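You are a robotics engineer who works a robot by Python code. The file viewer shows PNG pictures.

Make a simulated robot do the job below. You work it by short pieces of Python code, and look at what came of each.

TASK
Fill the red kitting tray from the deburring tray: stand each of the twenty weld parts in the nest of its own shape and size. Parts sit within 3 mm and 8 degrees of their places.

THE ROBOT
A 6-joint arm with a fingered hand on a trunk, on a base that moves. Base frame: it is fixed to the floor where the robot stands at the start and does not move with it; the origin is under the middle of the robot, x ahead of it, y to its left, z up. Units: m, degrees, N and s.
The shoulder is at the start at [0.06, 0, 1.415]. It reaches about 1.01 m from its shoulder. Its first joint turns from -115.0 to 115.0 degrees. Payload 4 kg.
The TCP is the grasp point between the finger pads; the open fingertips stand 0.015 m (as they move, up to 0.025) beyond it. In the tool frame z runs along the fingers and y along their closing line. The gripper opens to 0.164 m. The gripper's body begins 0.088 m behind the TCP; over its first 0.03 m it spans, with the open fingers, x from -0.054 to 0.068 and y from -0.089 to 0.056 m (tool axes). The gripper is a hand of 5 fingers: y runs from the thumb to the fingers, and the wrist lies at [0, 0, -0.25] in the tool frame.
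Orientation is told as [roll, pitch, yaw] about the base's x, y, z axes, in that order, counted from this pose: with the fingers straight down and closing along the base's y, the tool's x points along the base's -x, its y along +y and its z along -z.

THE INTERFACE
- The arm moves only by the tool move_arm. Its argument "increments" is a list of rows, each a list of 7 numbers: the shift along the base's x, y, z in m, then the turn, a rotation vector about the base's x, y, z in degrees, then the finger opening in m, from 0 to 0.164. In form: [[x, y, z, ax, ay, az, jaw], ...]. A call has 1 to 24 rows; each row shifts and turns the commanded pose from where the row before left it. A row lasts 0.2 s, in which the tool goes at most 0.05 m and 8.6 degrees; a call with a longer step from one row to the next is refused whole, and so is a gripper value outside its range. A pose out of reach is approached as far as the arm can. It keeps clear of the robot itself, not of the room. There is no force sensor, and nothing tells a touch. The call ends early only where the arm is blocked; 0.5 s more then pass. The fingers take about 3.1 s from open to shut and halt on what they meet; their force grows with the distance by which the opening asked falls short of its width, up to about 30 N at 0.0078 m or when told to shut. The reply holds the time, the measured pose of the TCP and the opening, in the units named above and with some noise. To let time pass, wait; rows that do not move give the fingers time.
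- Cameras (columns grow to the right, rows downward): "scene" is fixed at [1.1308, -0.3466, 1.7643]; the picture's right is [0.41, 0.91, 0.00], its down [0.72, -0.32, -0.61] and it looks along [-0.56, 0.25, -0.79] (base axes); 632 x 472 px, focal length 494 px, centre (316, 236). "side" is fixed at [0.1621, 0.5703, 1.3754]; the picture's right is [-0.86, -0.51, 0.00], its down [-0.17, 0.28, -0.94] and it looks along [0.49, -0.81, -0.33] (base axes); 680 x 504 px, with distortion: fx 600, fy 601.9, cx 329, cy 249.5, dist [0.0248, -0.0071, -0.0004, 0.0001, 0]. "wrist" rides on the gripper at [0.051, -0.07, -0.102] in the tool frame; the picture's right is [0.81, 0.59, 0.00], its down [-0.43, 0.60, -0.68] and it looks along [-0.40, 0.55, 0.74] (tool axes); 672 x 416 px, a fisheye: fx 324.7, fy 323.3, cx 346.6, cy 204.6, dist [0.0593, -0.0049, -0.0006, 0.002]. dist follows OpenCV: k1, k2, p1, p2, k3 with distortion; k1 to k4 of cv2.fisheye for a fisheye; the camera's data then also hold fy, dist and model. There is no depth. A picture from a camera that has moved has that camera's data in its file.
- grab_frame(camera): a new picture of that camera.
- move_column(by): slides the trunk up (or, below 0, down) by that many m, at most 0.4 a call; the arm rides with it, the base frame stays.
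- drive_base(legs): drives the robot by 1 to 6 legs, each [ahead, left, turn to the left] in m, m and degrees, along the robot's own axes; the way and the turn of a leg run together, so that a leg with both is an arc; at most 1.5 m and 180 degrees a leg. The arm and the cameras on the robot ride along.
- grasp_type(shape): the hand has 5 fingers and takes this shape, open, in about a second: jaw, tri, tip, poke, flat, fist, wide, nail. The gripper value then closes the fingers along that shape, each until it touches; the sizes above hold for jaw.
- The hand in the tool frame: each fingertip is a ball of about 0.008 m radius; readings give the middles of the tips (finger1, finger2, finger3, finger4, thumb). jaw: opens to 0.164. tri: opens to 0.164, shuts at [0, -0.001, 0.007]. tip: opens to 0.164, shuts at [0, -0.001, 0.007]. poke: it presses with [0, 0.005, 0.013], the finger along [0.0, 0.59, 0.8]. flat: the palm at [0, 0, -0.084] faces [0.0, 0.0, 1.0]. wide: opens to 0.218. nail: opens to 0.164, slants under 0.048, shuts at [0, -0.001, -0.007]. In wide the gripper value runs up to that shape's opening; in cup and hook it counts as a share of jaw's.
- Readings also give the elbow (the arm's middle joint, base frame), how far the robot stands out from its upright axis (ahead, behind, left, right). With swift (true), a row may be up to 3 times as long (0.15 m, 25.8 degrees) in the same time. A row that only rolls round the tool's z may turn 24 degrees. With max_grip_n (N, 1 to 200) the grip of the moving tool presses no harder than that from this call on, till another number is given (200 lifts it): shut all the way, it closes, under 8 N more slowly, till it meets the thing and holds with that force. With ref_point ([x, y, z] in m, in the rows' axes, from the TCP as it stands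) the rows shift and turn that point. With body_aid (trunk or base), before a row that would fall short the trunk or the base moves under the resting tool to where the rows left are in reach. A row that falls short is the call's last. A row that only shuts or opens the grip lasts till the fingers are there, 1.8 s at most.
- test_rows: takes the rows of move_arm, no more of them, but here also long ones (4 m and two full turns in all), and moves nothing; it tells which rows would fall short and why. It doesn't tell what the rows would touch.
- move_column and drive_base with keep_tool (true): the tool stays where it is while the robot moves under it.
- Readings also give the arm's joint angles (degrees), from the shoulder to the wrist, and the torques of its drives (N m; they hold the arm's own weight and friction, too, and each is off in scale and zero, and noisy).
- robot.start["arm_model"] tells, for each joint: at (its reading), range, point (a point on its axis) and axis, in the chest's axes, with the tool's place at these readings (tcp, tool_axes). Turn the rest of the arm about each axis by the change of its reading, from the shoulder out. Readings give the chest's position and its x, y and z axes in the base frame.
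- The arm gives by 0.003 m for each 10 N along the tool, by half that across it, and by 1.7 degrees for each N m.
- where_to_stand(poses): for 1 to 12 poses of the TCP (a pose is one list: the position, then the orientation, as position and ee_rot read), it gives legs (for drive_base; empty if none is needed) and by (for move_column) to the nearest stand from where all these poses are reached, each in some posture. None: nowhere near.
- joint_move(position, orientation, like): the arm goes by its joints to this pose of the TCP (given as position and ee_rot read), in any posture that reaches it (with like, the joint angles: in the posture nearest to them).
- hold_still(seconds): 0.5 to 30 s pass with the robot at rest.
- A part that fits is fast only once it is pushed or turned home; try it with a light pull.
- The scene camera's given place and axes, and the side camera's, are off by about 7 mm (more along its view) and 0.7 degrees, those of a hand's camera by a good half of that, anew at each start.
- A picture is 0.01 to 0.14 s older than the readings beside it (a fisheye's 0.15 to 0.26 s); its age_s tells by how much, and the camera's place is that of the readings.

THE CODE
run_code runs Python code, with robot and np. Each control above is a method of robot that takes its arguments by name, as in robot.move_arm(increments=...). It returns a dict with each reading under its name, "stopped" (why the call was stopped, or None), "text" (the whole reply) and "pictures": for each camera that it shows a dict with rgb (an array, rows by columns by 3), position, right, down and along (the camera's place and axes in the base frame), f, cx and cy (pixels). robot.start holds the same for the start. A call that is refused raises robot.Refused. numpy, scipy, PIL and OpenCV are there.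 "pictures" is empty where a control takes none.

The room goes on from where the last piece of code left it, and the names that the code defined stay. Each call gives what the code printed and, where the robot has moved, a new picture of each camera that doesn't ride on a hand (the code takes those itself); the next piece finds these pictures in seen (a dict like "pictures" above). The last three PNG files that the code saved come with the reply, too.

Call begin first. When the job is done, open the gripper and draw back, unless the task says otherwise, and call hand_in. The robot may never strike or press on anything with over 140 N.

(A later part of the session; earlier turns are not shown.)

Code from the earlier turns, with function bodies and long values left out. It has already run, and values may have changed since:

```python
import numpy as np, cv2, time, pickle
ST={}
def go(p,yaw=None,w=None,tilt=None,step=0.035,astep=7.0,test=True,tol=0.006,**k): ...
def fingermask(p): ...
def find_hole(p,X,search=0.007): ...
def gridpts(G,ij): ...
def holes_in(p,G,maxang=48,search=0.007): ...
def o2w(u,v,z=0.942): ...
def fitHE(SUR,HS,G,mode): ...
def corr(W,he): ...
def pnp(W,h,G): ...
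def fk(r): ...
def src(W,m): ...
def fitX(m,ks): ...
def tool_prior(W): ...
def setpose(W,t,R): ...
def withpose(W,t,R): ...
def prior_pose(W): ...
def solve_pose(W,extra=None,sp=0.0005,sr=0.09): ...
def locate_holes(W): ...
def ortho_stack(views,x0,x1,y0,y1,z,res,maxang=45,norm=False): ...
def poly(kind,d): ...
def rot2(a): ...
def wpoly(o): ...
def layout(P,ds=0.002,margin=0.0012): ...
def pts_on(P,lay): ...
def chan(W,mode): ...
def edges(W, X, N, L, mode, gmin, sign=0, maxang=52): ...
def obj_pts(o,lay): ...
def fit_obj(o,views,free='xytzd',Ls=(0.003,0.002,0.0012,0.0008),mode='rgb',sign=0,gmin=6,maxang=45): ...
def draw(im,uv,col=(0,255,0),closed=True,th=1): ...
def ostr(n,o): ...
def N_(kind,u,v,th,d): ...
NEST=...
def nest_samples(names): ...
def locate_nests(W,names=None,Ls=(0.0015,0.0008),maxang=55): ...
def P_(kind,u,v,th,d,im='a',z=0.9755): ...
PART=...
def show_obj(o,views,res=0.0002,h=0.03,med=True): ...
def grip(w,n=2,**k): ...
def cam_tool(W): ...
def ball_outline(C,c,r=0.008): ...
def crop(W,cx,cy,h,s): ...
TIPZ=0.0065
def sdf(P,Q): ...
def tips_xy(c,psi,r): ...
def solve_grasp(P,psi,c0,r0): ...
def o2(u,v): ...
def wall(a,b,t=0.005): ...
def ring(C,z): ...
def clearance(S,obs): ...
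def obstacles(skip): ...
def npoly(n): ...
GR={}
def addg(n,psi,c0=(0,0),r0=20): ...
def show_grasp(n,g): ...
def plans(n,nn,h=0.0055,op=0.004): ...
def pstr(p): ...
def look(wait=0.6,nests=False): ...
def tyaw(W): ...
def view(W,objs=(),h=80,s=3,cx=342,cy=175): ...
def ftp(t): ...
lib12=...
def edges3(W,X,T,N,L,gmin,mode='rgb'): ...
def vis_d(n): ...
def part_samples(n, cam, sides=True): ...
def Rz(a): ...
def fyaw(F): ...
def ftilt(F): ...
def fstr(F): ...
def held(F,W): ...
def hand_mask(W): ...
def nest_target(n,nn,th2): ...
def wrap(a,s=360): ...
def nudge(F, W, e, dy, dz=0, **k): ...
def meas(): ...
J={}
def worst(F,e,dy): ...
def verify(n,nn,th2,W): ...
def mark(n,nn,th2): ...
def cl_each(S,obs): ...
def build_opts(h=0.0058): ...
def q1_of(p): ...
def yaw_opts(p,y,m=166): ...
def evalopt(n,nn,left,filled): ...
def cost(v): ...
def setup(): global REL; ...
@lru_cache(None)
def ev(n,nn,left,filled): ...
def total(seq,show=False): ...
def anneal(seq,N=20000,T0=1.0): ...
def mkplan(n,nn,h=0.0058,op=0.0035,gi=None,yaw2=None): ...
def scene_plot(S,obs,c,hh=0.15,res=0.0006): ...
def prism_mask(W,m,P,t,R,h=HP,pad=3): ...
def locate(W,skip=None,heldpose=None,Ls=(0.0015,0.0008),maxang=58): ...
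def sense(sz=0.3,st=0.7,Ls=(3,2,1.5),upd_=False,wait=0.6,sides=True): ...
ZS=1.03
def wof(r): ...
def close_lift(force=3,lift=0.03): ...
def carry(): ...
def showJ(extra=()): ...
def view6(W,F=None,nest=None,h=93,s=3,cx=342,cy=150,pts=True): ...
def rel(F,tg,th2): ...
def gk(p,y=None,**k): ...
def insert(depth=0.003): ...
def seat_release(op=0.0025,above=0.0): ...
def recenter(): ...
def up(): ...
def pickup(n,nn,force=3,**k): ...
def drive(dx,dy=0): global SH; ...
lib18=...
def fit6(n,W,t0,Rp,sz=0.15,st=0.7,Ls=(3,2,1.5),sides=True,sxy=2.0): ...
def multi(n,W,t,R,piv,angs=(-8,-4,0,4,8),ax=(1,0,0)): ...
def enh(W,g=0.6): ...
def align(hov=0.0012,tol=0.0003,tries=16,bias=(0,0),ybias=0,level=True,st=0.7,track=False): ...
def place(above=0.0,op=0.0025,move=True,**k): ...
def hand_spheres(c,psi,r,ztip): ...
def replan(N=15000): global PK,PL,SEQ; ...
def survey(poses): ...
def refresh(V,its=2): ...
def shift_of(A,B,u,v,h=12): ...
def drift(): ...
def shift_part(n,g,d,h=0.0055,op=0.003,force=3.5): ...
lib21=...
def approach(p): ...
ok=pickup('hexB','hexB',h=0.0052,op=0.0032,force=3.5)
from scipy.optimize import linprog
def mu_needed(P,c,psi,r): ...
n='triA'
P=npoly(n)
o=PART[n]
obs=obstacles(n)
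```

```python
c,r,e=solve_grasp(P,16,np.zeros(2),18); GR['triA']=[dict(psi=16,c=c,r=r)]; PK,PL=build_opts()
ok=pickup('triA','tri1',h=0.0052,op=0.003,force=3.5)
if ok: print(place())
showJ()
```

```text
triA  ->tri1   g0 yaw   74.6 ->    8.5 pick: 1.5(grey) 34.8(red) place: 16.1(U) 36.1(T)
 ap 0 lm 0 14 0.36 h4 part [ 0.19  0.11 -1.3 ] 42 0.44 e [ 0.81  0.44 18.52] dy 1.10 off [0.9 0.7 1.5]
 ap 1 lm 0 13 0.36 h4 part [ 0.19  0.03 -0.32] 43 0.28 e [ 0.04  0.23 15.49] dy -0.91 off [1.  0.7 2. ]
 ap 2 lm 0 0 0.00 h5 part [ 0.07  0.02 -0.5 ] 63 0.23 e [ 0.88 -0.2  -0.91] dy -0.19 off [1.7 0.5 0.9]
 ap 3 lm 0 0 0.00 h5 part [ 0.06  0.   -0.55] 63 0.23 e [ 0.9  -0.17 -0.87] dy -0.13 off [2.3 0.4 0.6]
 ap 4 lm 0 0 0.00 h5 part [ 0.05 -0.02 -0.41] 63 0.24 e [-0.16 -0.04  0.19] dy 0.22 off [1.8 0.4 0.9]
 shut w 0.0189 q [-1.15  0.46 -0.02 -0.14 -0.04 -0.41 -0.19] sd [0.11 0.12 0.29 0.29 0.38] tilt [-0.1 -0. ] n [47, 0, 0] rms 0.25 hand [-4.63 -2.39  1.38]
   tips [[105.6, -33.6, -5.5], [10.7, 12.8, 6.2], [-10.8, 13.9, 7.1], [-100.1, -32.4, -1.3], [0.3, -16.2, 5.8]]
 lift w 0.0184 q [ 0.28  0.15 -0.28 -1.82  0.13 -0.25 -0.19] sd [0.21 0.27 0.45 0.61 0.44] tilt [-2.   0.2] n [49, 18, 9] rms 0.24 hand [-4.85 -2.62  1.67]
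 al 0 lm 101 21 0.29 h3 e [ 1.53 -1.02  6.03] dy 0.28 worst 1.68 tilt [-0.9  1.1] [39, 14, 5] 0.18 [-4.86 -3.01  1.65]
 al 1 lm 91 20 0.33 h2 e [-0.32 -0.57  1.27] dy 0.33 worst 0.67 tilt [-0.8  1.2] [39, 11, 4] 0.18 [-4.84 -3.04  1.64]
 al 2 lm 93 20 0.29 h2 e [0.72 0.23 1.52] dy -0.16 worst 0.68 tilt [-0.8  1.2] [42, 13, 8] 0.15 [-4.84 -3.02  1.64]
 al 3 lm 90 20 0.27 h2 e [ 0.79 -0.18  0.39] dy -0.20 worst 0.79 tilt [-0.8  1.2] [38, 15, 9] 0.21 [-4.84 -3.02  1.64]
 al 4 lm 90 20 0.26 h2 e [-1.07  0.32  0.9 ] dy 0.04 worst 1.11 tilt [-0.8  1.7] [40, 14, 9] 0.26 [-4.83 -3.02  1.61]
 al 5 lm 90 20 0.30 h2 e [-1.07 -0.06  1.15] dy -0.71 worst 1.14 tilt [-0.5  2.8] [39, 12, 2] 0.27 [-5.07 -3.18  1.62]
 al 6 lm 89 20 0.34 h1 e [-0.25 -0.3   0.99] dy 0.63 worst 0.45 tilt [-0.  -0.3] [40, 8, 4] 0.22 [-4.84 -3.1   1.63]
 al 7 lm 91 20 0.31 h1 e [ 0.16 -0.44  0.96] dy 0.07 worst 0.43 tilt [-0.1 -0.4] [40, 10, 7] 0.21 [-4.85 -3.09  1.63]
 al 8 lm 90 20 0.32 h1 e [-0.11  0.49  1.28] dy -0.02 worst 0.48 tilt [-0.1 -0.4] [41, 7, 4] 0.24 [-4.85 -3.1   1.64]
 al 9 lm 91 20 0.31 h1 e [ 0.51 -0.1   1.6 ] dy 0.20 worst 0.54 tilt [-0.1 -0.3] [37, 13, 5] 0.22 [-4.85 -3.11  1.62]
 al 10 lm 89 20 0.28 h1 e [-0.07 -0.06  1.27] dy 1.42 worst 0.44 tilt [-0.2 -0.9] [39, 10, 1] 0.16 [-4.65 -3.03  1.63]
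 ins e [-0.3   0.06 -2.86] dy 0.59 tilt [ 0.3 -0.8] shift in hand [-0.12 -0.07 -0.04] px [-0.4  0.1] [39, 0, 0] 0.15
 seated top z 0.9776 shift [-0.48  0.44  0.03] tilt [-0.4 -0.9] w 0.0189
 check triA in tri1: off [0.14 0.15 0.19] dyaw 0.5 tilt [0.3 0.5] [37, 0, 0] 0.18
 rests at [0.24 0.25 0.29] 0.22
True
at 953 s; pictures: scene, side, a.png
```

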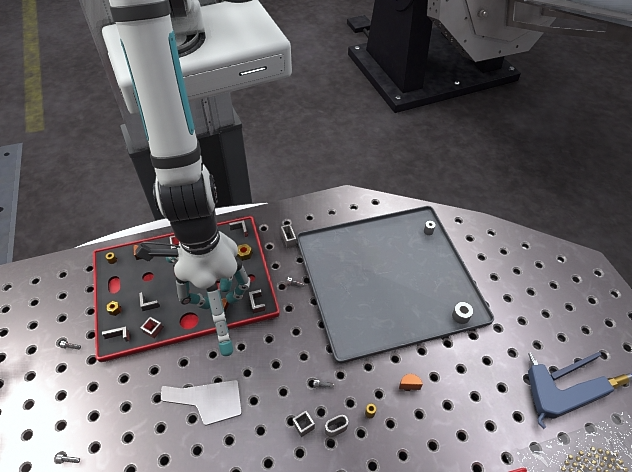

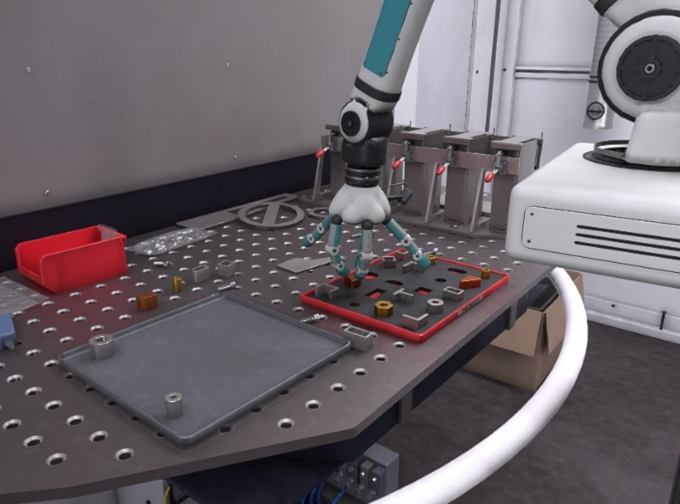

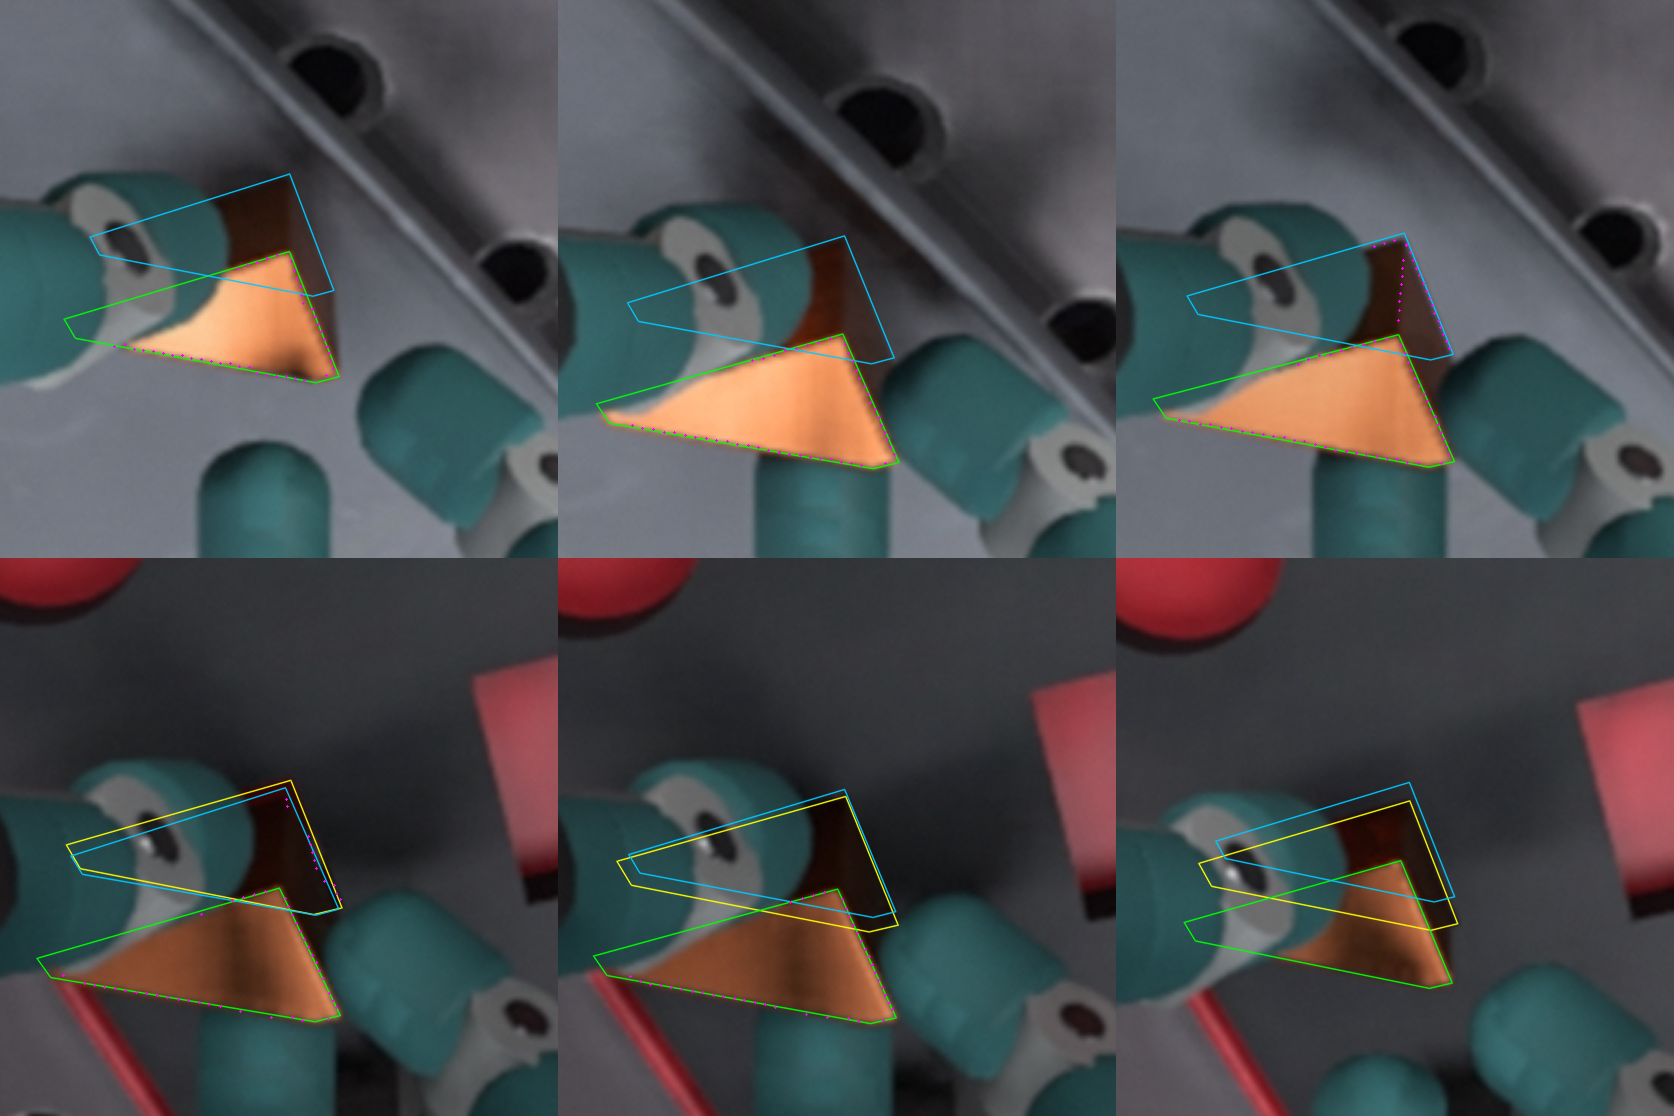

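```python
V2=survey([(0.63,-0.28,10),(0.63,-0.28,-110),(0.63,-0.28,-225),(0.56,-0.28,-225),(0.56,-0.28,-60),(0.56,-0.43,10),(0.56,-0.43,-110),(0.56,-0.43,-225),(0.63,-0.44,-200),(0.63,-0.44,-40)])
refresh(V2); replan(6000); drift()
```

```text
recentre [-1.6 -1.4  1.8]
[(72.0, 167.0, 0.22), (152.0, 213.0, 0.26), (194.0, 306.0, 0.25), (160.0, 220.0, 0.24), (190.0, 224.0, 0.28), (171.0, 290.0, 0.26), (124.0, 166.0, 0.23), (149.0, 238.0, 0.22), (177.0, 214.0, 0.21), (73.0, 138.0, 0.23)]
c26     off [-0.65 -0.08] mm  dyaw   0.0 top 0.9775  n 59/3 rms 0.21
Lun     off [-0.26 -0.13] mm  dyaw  -1.8 top 0.9776  n 253/5 rms 0.20
LA      off [-0.43 -0.19] mm  dyaw  -0.6 top 0.9778  n 63/2 rms 0.12
rectS   off [ 0.29 -0.42] mm  dyaw   0.3 top 0.9777  n 131/4 rms 0.13
triB    off [-0.79 -0.03] mm  dyaw  -0.8 top 0.9775  n 142/4 rms 0.15
U       off [0.54 0.22] mm  dyaw  -0.6 top 0.9778  n 243/4 rms 0.16
T       off [-0.66 -0.05] mm  dyaw   0.1 top 0.9778  n 306/7 rms 0.20
brassB  off [ 0.02 -0.52] mm  dyaw   0.0 top 0.9780  n 55/2 rms 0.26
sqA     off [-0.31 -0.8 ] mm  dyaw  -0.8 top 0.9776  n 187/5 rms 0.25
LB      off [0.32 0.08] mm  dyaw  -0.3 top 0.9778  n 298/7 rms 0.17
hexS    off [-0.05 -0.82] mm  dyaw   0.0 top 0.9775  n 107/5 rms 0.25
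hexB    off [ 0.54 -0.43] mm  dyaw   0.5 top 0.9777  n 149/4 rms 0.23
triA    off [0.06 0.58] mm  dyaw   0.5 top 0.9777  n 239/5 rms 0.19
brassA ->c16a   g15 yaw 30 pick 6.0 place 6.0 yaw2 -95
c32    ->c32    g13 yaw 10 pick 6.0 place 6.0 yaw2 5
oval   ->oval   g1 yaw -89 pick 6.0 place 2.2 yaw2 -8
sqB    ->sq2    g3 yaw -81 pick 6.0 place 4.6 yaw2 -188
c20    ->c20    g2 yaw -100 pick 6.0 place 6.0 yaw2 -160
half   ->half   g0 yaw 64 pick 6.0 place 4.4 yaw2 -188
rectL  ->rectL  g4 yaw -185 pick 0.1 place 2.6 yaw2 -97
c32 (array([-0., -0.]), 1.0); c20 (array([0., 0.]), 0.99); hexB None; triA None; grey c1 (array([-0.1,  0.1]), 0.98); grey c2 (array([0., 0.]), 1.0); grey c3 (array([ -5.6, -20.7]), 0.41); LB (array([0.7, 0.5]), 0.48); rectL (array([ 0. , -0.1]), 0.96); bolt1 (array([0.2, 0.1]), 0.96); bolt2 (array([ 0. , -0.1]), 1.0); bolt3 (array([-0.1, -0. ]), 0.99); plate (array([0., 0.]), 1.0); gun (array([-0., -0.]), 1.0); red1 (array([ 2.7, -3.2]), 0.16); red2 (array([0.3, 0.4]), 0.87); red3 (array([-0.1, -0.1]), 1.0); hole (array([-0.1,  0. ]), 1.0);
at 997 s; pictures: scene, side
```

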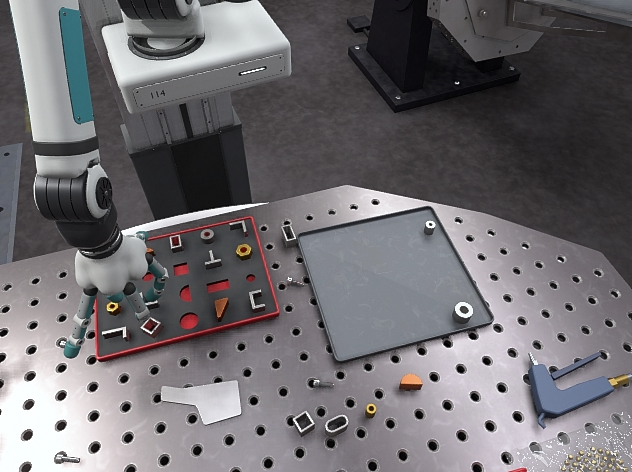

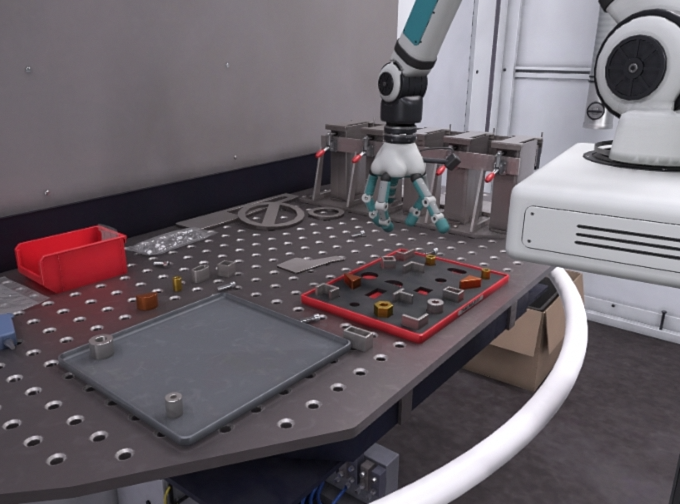

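```python
ok=pickup('half','half',h=0.0058,force=3.3)
if ok: print(place())
showJ()
```

```text
recentre [ 1.9  0.9 -1.2]
half  ->half   g0 yaw   63.5 -> -187.6 pick: 27.1(grey) 19.9(oval) place: 14.3(LB) 6.4(red)
 ap 0 lm 0 0 0.00 h9 part [ 0.11  0.35 -1.04] 47 0.34 e [ 1.53 -0.2  18.84] dy 1.31 off [1.6 0.2 1.8]
 ap 1 lm 0 0 0.00 h8 part [ 0.2   0.42 -2.73] 45 0.30 e [-0.    0.31 14.84] dy 1.48 off [1.7 0.6 1.7]
 ap 2 lm 0 0 0.00 h6 part [-0.09  0.07  0.1 ] 47 0.28 e [-0.2   0.69 -1.63] dy -1.83 off [1.2 0.7 0.1]
 ap 3 lm 0 0 0.00 h6 part [-0.14 -0.02  0.19] 50 0.40 e [-0.84  0.06 -1.02] dy -1.07 off [ 0.6  0.6 -0.1]
 ap 4 lm 0 0 0.00 h7 part [-0.13 -0.02  0.23] 51 0.26 e [-0.13  0.09  0.62] dy -0.64 off [0.8 0.7 0.6]
 shut w 0.0148 q [-0.82  0.52  0.   -0.02  0.01  0.06 -0.02] sd [0.08 0.16 0.29 0.28 0.42] tilt [-0.  0.] n [48, 0, 0] rms 0.26 hand [-0.24  0.18  1.3 ]
   tips [[101.7, -33.1, -2.1], [9.2, 13.0, 7.1], [-10.0, 13.2, 6.2], [-106.2, -34.6, -4.6], [0.1, -15.0, 7.1]]
 lift w 0.0145 q [ 0.15 -0.14 -0.25  0.6   0.21 -0.44 -0.04] sd [0.14 0.26 0.55 0.39 0.43] tilt [0.6 0.2] n [49, 11, 19] rms 0.36 hand [-0.18 -0.02  1.55]
 al 0 lm 97 55 0.22 h0 e [ 0.93 -0.24  6.31] dy -1.79 worst 1.25 tilt [-0.8  0.1] [56, 8, 10] 0.40 [-0.62 -0.38  1.69]
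 al 1 lm 89 58 0.20 h0 e [-0.05 -0.05  1.87] dy -1.92 worst 0.50 tilt [0.1 0.2] [51, 6, 9] 0.50 [-0.9   0.18  1.67]
 al 2 lm 92 63 0.22 h0 e [0.44 0.09 0.68] dy 0.24 worst 0.38 tilt [0.3 0.8] [51, 6, 10] 0.52 [-0.85  0.15  1.65]
 al 3 lm 90 62 0.26 h0 e [0.05 0.79 1.1 ] dy -0.75 worst 1.00 tilt [-0.1  0.4] [51, 7, 9] 0.54 [-1.02 -0.27  1.6 ]
 al 4 lm 87 64 0.22 h0 e [-0.04  0.71  0.81] dy -0.38 worst 0.81 tilt [-0.1  0.5] [53, 7, 8] 0.49 [-1.04 -0.32  1.6 ]
 al 5 lm 88 64 0.27 h0 e [0.06 0.79 0.62] dy -0.85 worst 1.04 tilt [0. 1.] [56, 8, 7] 0.46 [-0.94 -0.62  1.58]
 al 6 lm 89 67 0.24 h0 e [0.65 0.13 1.34] dy 1.43 worst 0.63 tilt [0.2 0.2] [50, 7, 8] 0.37 [-0.78 -0.3   1.59]
 al 7 lm 90 62 0.22 h0 e [-0.3   0.65  0.52] dy -0.71 worst 0.81 tilt [0.4 0.7] [51, 7, 7] 0.48 [-0.87 -0.52  1.58]
 al 8 lm 88 65 0.24 h0 e [-0.2   0.04  1.48] dy -0.37 worst 0.14 tilt [0.  0.2] [51, 6, 6] 0.54 [-1.15 -0.6   1.65]
 ins e [-0.72 -0.85 -4.08] dy -0.26 tilt [0.4 1.2] shift in hand [-0.29  0.39  0.79] px [ 0.1 -0.3] [54, 0, 0] 0.43
 seated top z 0.9775 shift [-0.15  0.12  0.4 ] tilt [0.2 0.6] w 0.0155
 check half in half: off [-0.57 -0.34 -0.42] dyaw -0.5 tilt [0.2 1.1] [39, 0, 0] 0.33
 rests at [-0.41 -0.12 -0.21] 0.46
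True
at 1046 s; pictures: scene, side, a.png
```

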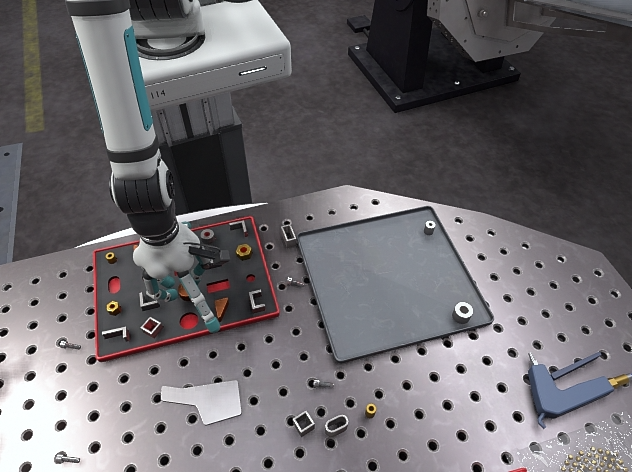

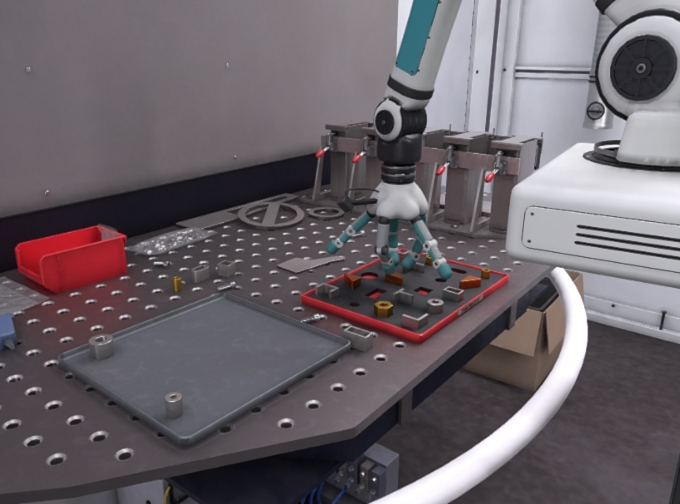

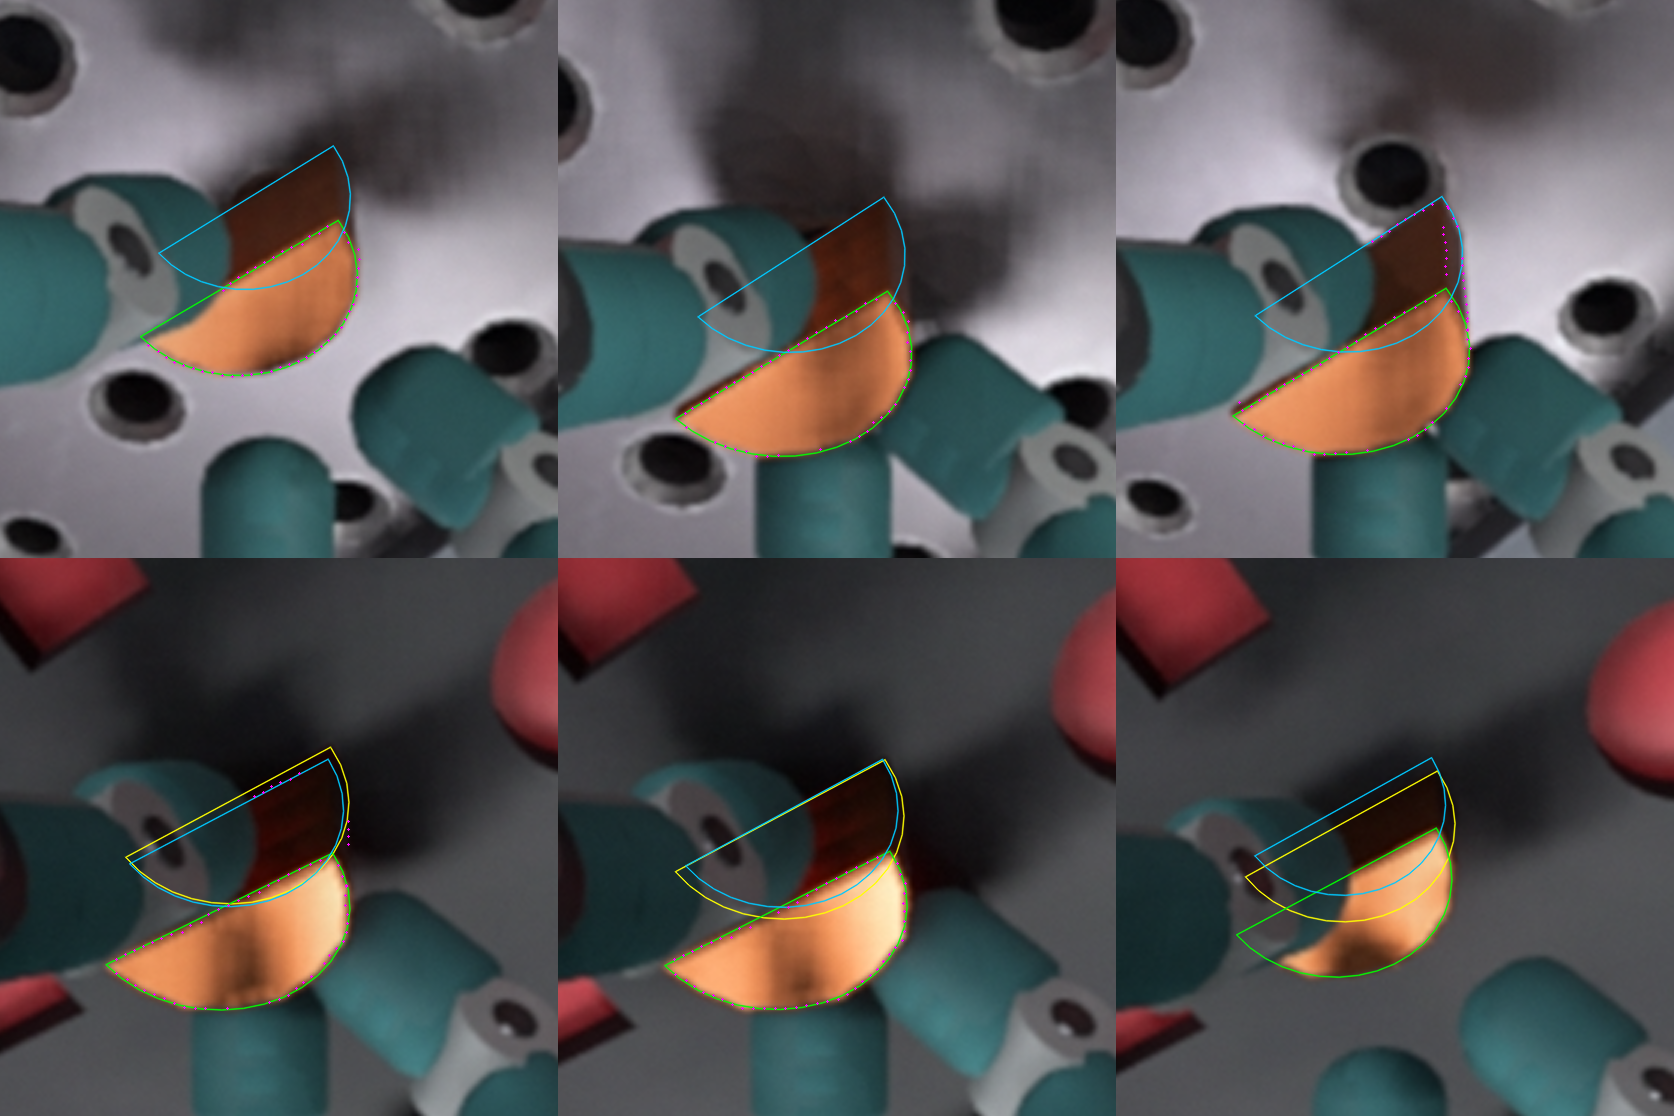

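```python
PK,PL=build_opts()
ok=pickup('oval','oval',h=0.0052)
if ok: print(place(level=False))
showJ()
```

```text
recentre [ 3.3 -1.3  0.8]
oval  ->oval   g1 yaw  -89.0 ->   -7.8 pick: 22.8(sqB) 28.8(sqB) place: 6.1(red) 4.7(Lun)
 ap 0 lm 0 36 0.50 h8 part [-0.35  0.17 -4.55] 60 0.51 e [ 0.6   2.26 16.78] dy 4.70 off [ 0.2  2.3 -0.2]
 ap 1 lm 0 36 0.41 h10 part [-0.3   0.26 -3.43] 61 0.69 e [-0.13 -0.29 14.99] dy -0.87 off [ 0.2  2.1 -0.2]
 ap 2 lm 0 42 0.48 h6 part [ 0.36 -0.11 -0.25] 54 0.23 e [-1.52  0.06  0.55] dy -3.49 off [-0.6  2.   0.3]
 ap 3 lm 0 42 0.56 h6 part [ 0.36 -0.13 -0.3 ] 56 0.27 e [-0.03  0.11 -0.25] dy -1.70 off [-0.3  2.1 -0.2]
 shut w 0.0216 q [ 0.09 -0.09 -0.03 -0.18  0.39 -0.31 -0.37] sd [0.11 0.13 0.27 0.29 0.49] tilt [-0.2  0.4] n [64, 0, 0] rms 0.52 hand [-0.26 -1.66  0.96]
   tips [[102.3, -32.8, -3.5], [11.1, 14.4, 5.8], [-11.7, 14.9, 6.2], [-101.6, -32.7, -3.0], [0.5, -18.1, 5.7]]
 lift w 0.0212 q [ 0.17  0.06 -0.23  0.06  3.19  0.59 -0.16] sd [0.23 0.2  0.54 0.68 0.64] tilt [-0.1  3.6] n [67, 5, 3] rms 0.35 hand [-0.19 -1.48  1.19]
 al 0 lm 9 64 0.55 h4 e [0.85 1.71 3.54] dy -0.37 worst 1.86 tilt [-2.2  0.9] [49, 8, 12] 0.59 [-0.42 -0.84  1.15]
 al 1 lm 3 62 0.44 h4 e [-2.06 -1.99  0.69] dy 0.46 worst 2.92 tilt [-7.   2.4] [66, 17, 6] 0.62 [ 0.14 -1.48  1.4 ]
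 al 2 lm 9 62 0.50 h4 e [ 0.54 -0.2   2.  ] dy -0.55 worst 0.60 tilt [-6.2  1.5] [63, 3, 5] 0.75 [-0.25 -1.58  1.51]
 al 3 lm 9 63 0.48 h4 e [ 0.49 -0.02  1.06] dy -0.24 worst 0.49 tilt [-6.3  1.6] [65, 3, 6] 0.80 [-0.16 -1.58  1.49]
 al 4 lm 9 63 0.49 h4 e [0.78 1.51 2.33] dy 0.79 worst 1.82 tilt [-2.8  0.5] [45, 8, 7] 0.36 [-0.16 -0.92  1.1 ]
 al 5 lm 5 60 0.55 h4 e [ 0.98 -0.45  1.26] dy 0.29 worst 1.06 tilt [-2.7  0.5] [46, 11, 4] 0.41 [-0.16 -0.91  1.12]
 al 6 lm 4 59 0.53 h4 e [0.81 0.85 0.9 ] dy -1.58 worst 1.17 tilt [-2.2  1.4] [54, 6, 10] 0.68 [-0.31 -0.61  1.14]
 al 7 lm 2 61 0.48 h4 e [0.25 0.96 1.34] dy -0.29 worst 1.03 tilt [-2.   0.8] [41, 17, 11] 0.52 [-0.27 -0.67  1.16]
 al 8 lm 3 60 0.42 h4 e [0.18 0.99 0.85] dy -0.11 worst 1.02 tilt [-2.1  0.8] [42, 17, 9] 0.49 [-0.31 -0.69  1.2 ]
 al 9 lm 0 65 0.50 h4 e [-1.09 -1.09  1.58] dy 1.95 worst 1.77 tilt [-2.9  1.8] [50, 17, 6] 0.60 [ 0.07 -1.58  0.99]
 al 10 lm 4 62 0.51 h4 e [0.3  0.37 1.17] dy 0.12 worst 0.49 tilt [-2.4  0.9] [48, 6, 7] 0.51 [-0.07 -1.48  1.19]
 al 11 lm 0 61 0.43 h4 e [ 0.17 -0.06  1.1 ] dy 0.17 worst 0.18 tilt [-2.3  0.8] [48, 7, 7] 0.46 [-0.07 -1.47  1.17]
 ins e [-0.23  0.22 -2.84] dy -0.62 tilt [0.3 1.8] shift in hand [-0.12 -0.45 -0.61] px [-1.   0.4] [44, 0, 0] 0.34
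 seated top z 0.9784 shift [-0.31 -0.23 -0.4 ] tilt [-0.2  1.5] w 0.0204
 check oval in oval: off [ 0.43  0.21 -0.17] dyaw -1.7 tilt [0.5 1.3] [55, 0, 0] 0.30
 rests at [ 0.49  0.07 -2.93] 0.27
True
at 1090 s; pictures: scene, side, a.png
```

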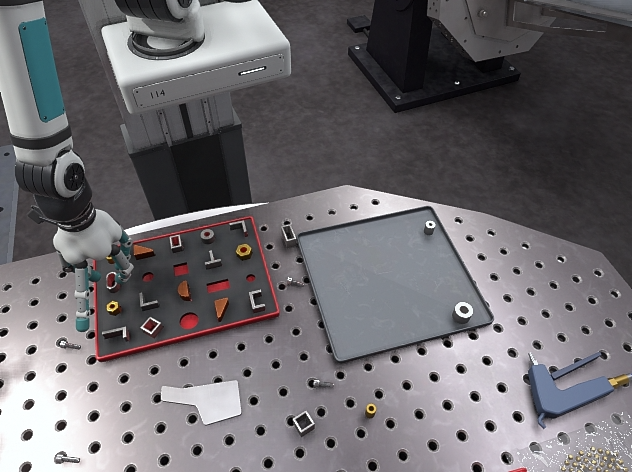

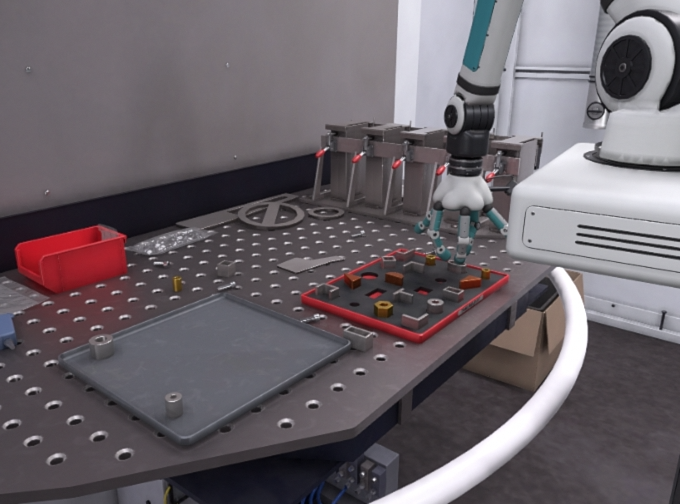

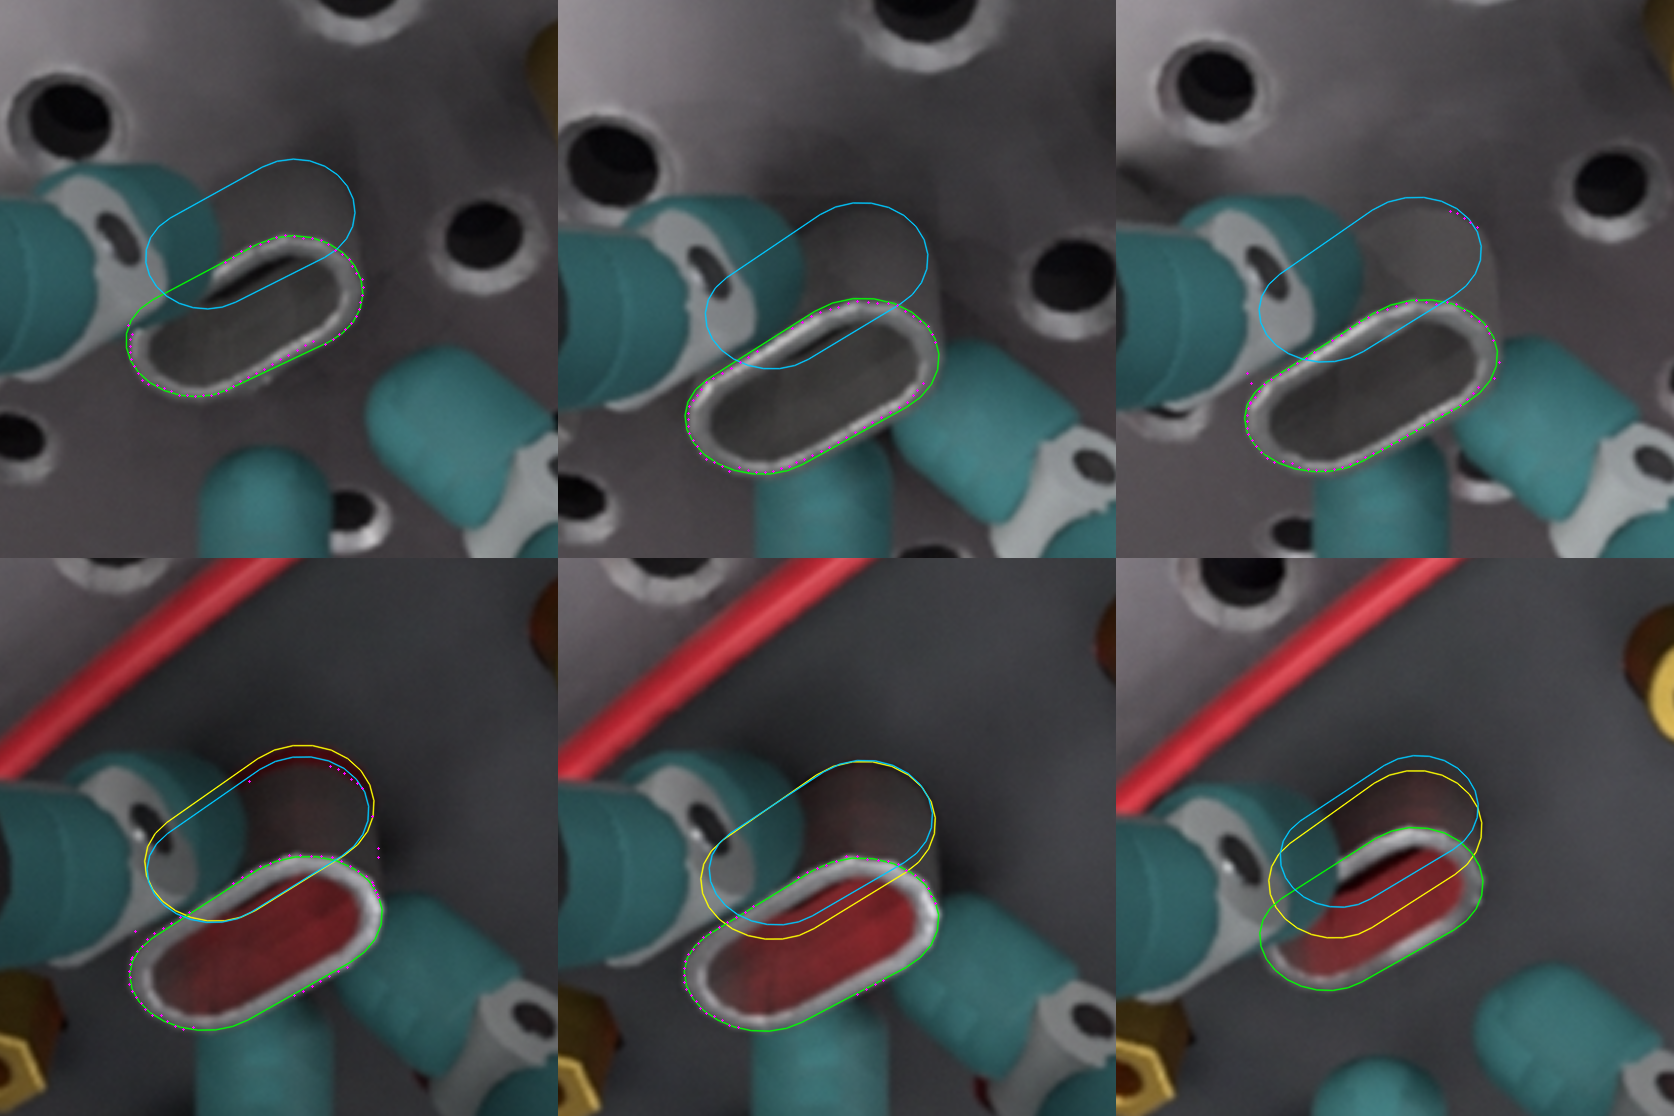

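```python
src=lib12[lib12.index('def edges3'):lib12.index('def vis_d')]
src=src.replace("gmin,mode='rgb'):","gmin,mode='rgb',top=None):").replace("g=np.sqrt((g**2).mean(2))","sgn=g.mean(2); g=np.sqrt((g**2).mean(2)); wt=np.ones_like(g) if top is None else np.where(top[ii][:,None]&(sgn>0),0.25,1.0)").replace("g[:,1:-1]*np.exp(-0.5*(ss[None,1:-1]/L)**2)","(g*wt)[:,1:-1]*np.exp(-0.5*(ss[None,1:-1]/(0.8*L))**2)")
src+=lib18.replace("L,3.0)","L,3.0,top=(C==0))")
open('lib22.py','w').write(src); exec(src)
PK,PL=build_opts()
ok=pickup('sqB','sq2',h=0.0056)
if ok: print(place())
showJ()
```

```text
sqB   ->sq2    g3 yaw  -81.4 -> -187.5 pick: 39.3(bolt) 11.2(bolt) place: 10.6(T) 6.8(red)
 ap 0 lm 0 0 0.00 h6 part [ 0.26 -0.11 -0.39] 49 0.12 e [ 0.31  0.48 15.63] dy 0.64 off [ 0.6  0.4 -1.4]
 ap 1 lm 0 0 0.00 h6 part [ 0.25 -0.11 -0.32] 50 0.11 e [-0.48  0.37 15.91] dy -0.28 off [ 0.1  0.7 -0.5]
 ap 2 lm 0 0 0.00 h5 part [ 0.35 -0.16 -0.28] 54 0.19 e [0.08 0.35 1.08] dy -0.30 off [0.5 0.9 0.2]
 ap 3 lm 0 0 0.00 h5 part [ 0.34 -0.11 -0.27] 53 0.19 e [-0.42 -0.32  1.  ] dy 0.18 off [-0.1  0.5  0.9]
 ap 4 lm 0 0 0.00 h5 part [ 0.33 -0.12 -0.26] 54 0.13 e [ 0.08 -0.21 -0.55] dy 0.18 off [ 0.3  0.5 -0. ]
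 shut w 0.0251 q [ 0.34  0.34  0.02 -0.23  0.05  0.73  0.08] sd [0.13 0.08 0.28 0.29 0.4 ] tilt [-0.2  0. ] n [54, 0, 0] rms 0.29 hand [ 0.23 -1.71  0.26]
   tips [[102.6, -32.1, -2.7], [12.2, 17.0, 5.8], [-12.1, 16.7, 6.0], [-106.7, -34.2, -4.4], [0.3, -20.4, 6.8]]
 lift w 0.0252 q [-0.71 -0.21 -0.15 -2.63  2.03 -2.05 -0.11] sd [0.27 0.17 0.64 0.53 0.4 ] tilt [-2.8  2. ] n [55, 0, 5] rms 0.19 hand [ 0.13 -2.44  0.42]
 al 0 lm 20 140 0.34 h0 e [ 1.65 -0.79  6.08] dy 1.69 worst 2.07 tilt [-0.4  0.9] [51, 18, 16] 0.46 [ 0.48 -1.63  0.45]
 al 1 lm 13 129 0.47 h0 e [-0.45  0.15 -0.52] dy 0.21 worst 0.50 tilt [-0.4  1. ] [53, 19, 14] 0.39 [ 0.44 -1.61  0.41]
 al 2 lm 11 133 0.47 h0 e [0.73 0.27 0.67] dy -0.33 worst 0.75 tilt [-0.3  0.9] [51, 19, 14] 0.44 [ 0.46 -1.65  0.38]
 al 3 lm 10 133 0.42 h0 e [0.43 0.57 1.71] dy -0.23 worst 0.67 tilt [-0.4  1.1] [52, 20, 14] 0.40 [ 0.45 -1.63  0.42]
 al 4 lm 13 130 0.39 h0 e [-0.02  0.63  1.43] dy 0.27 worst 0.67 tilt [-0.3  1.1] [52, 20, 14] 0.37 [ 0.45 -1.63  0.4 ]
 al 5 lm 13 131 0.42 h0 e [0.04 1.11 1.47] dy 0.36 worst 1.18 tilt [-0.4  1. ] [53, 20, 15] 0.36 [ 0.46 -1.63  0.41]
 al 6 lm 13 134 0.41 h0 e [0.58 0.63 1.04] dy -0.31 worst 0.76 tilt [1.  1.8] [55, 19, 12] 0.33 [ 0.84 -1.41  0.46]
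 al 7 lm 12 132 0.38 h0 e [-0.08  0.06  1.53] dy 0.43 worst 0.17 tilt [ 0.2 -0.5] [51, 20, 15] 0.25 [ 0.64 -1.36  0.47]
 ins e [ 0.54  0.4  -3.51] dy 1.11 tilt [ 0.2 -2.2] shift in hand [ 0.04 -0.08 -0.1 ] px [-0.1 -0. ] [50, 0, 0] 0.22
 seated top z 0.9780 shift [0.04 0.01 0.06] tilt [ 0.  -1.5] w 0.0242
 check sqB in sq2: off [-0.05 -0.67 -0.53] dyaw 0.3 tilt [ 0.  -0.1] [49, 0, 0] 0.23
 rests at [ 0.19 -0.42  0.26] 0.25
True
at 1131 s; pictures: scene, side, a.png
```

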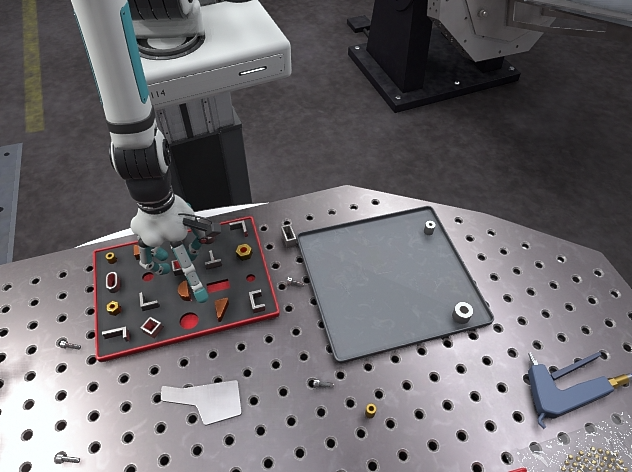

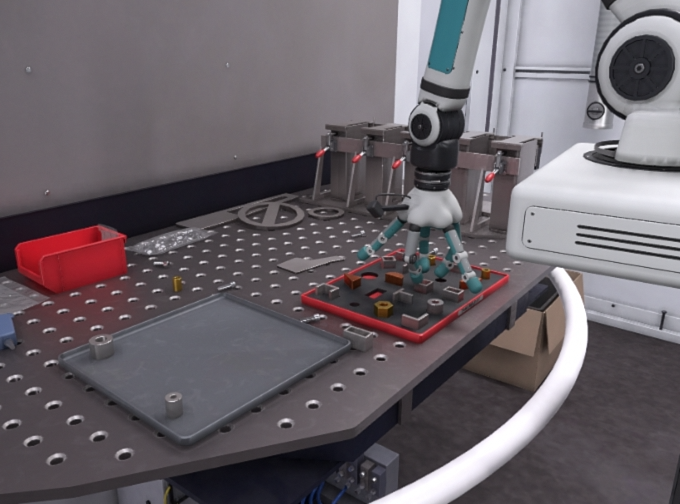

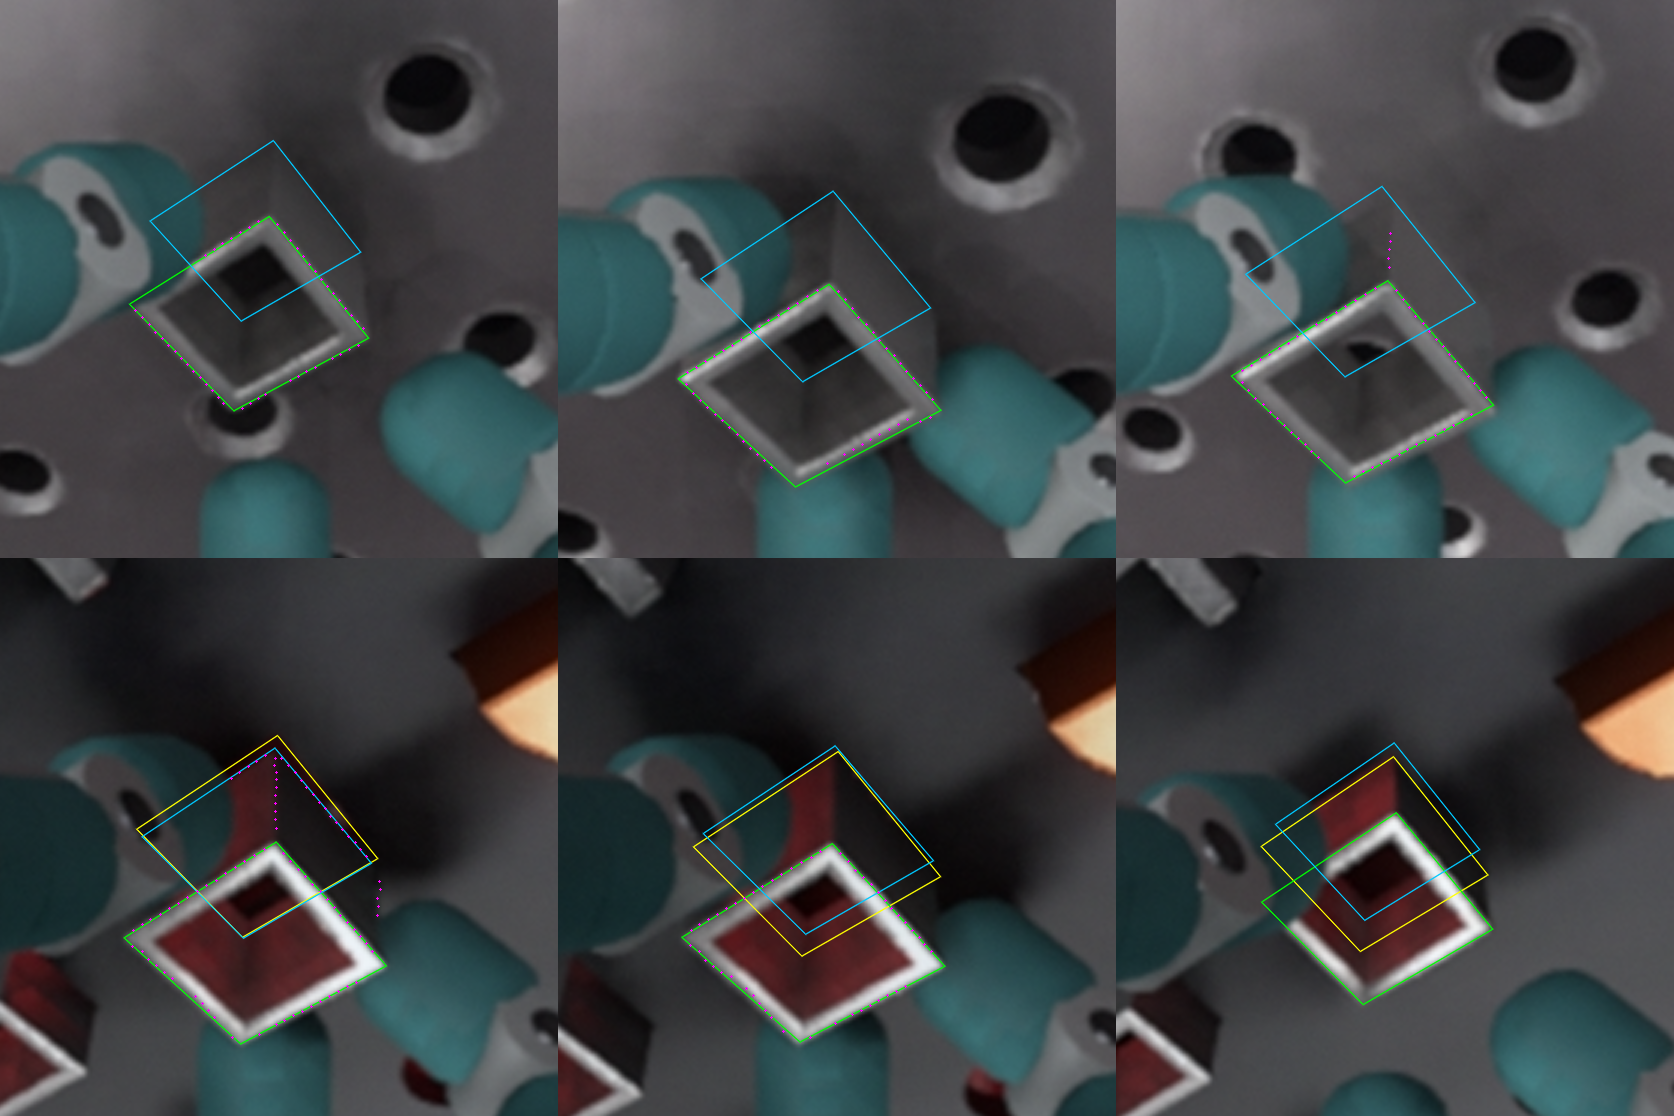

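```python
PK,PL=build_opts()
ok=pickup('rectL','rectL',h=0.005,op=0.003)
if ok: print(place())
showJ()
```

```text
rectL ->rectL  g4 yaw -185.1 ->  -97.5 pick: 0.3(grey) 11.6(grey) place: 6.0(triA) 5.4(red)
 ap 0 lm 0 17 0.48 h2 part [ 0.05 -0.32 -0.13] 67 0.25 e [-0.34  2.07 16.3 ] dy 0.12 off [-0.3  1.8 -0.7]
 ap 1 lm 0 15 0.41 h2 part [-0.05 -0.19 -0.33] 63 0.25 e [ 0.34 -0.18 15.49] dy 0.35 off [-0.1  1.7 -0.2]
 ap 2 lm 0 0 0.00 h2 part [0.33 0.05 0.24] 70 0.43 e [-0.02  0.1   1.41] dy -0.17 off [0.2 2.  1. ]
 ap 3 lm 0 0 0.00 h2 part [ 0.26 -0.11  0.3 ] 73 0.48 e [0.2  0.41 0.3 ] dy -0.17 off [0.2 2.1 0.7]
 shut w 0.0225 q [-0.25 -0.11 -0.04 -0.2  -0.29  0.5  -0.03] sd [0.1  0.1  0.28 0.27 0.28] tilt [-0.2 -0.3] n [62, 0, 0] rms 0.33 hand [ 6.95 -1.76  1.75]
   tips [[103.1, -34.1, -2.4], [10.3, 14.5, 5.4], [-10.2, 14.8, 6.1], [-103.4, -33.6, -2.5], [0.3, -18.8, 5.9]]
 lift w 0.0221 q [ 0.03  0.12 -0.42 -0.03  2.49 -0.54  0.  ] sd [0.16 0.21 0.27 0.31 0.28] tilt [-0.2  2.2] n [56, 27, 10] rms 0.29 hand [ 6.98 -1.89  2.18]
 al 0 lm 46 117 0.57 h0 e [0.28 1.64 3.26] dy 0.60 worst 1.75 tilt [-3.7  0.2] [44, 26, 20] 0.20 [ 7.57 -2.33  2.04]
 al 1 lm 45 121 0.54 h0 e [ 0.32 -0.05  1.9 ] dy 0.02 worst 0.33 tilt [-0.4 -0.2] [44, 26, 21] 0.19 [ 7.55 -2.34  2.11]
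 al 2 lm 45 125 0.59 h0 e [-0.62 -0.37  0.56] dy -0.48 worst 0.72 tilt [-0.3 -0.2] [46, 23, 21] 0.26 [ 7.28 -2.4   2.02]
 al 3 lm 47 121 0.60 h0 e [-0.21 -0.86  1.28] dy -0.51 worst 0.96 tilt [-0.4 -0.7] [46, 25, 20] 0.22 [ 7.26 -2.33  2.07]
 al 4 lm 42 59 0.51 h0 e [-0.53  0.24  0.89] dy 0.36 worst 0.68 tilt [-0.5 -0.6] [45, 25, 21] 0.22 [ 7.39 -2.34  2.06]
 al 5 lm 44 115 0.52 h0 e [-0.74 -0.3   1.78] dy 0.50 worst 0.86 tilt [-0.5 -0.6] [46, 26, 21] 0.18 [ 7.39 -2.32  2.08]
 al 6 lm 46 120 0.58 h0 e [0.11 0.23 0.91] dy 0.08 worst 0.26 tilt [-0.5 -0.5] [46, 24, 21] 0.25 [ 7.39 -2.32  2.08]
 ins e [-0.7   0.64 -2.2 ] dy 0.21 tilt [-0.4 -0.7] shift in hand [ 0.37 -0.53 -0.84] px [-0. -0.] [45, 0, 0] 0.16
 seated top z 0.9781 shift [ 0.1  -0.1  -0.62] tilt [ 0.1 -0.8] w 0.0222
 check rectL in rectL: off [-0.57  0.07  0.94] dyaw -1.1 tilt [0.9 1.1] [60, 0, 0] 0.28
 rests at [-0.13 -0.23 -1.36] 0.30
True
at 1166 s; pictures: scene, side, a.png
```

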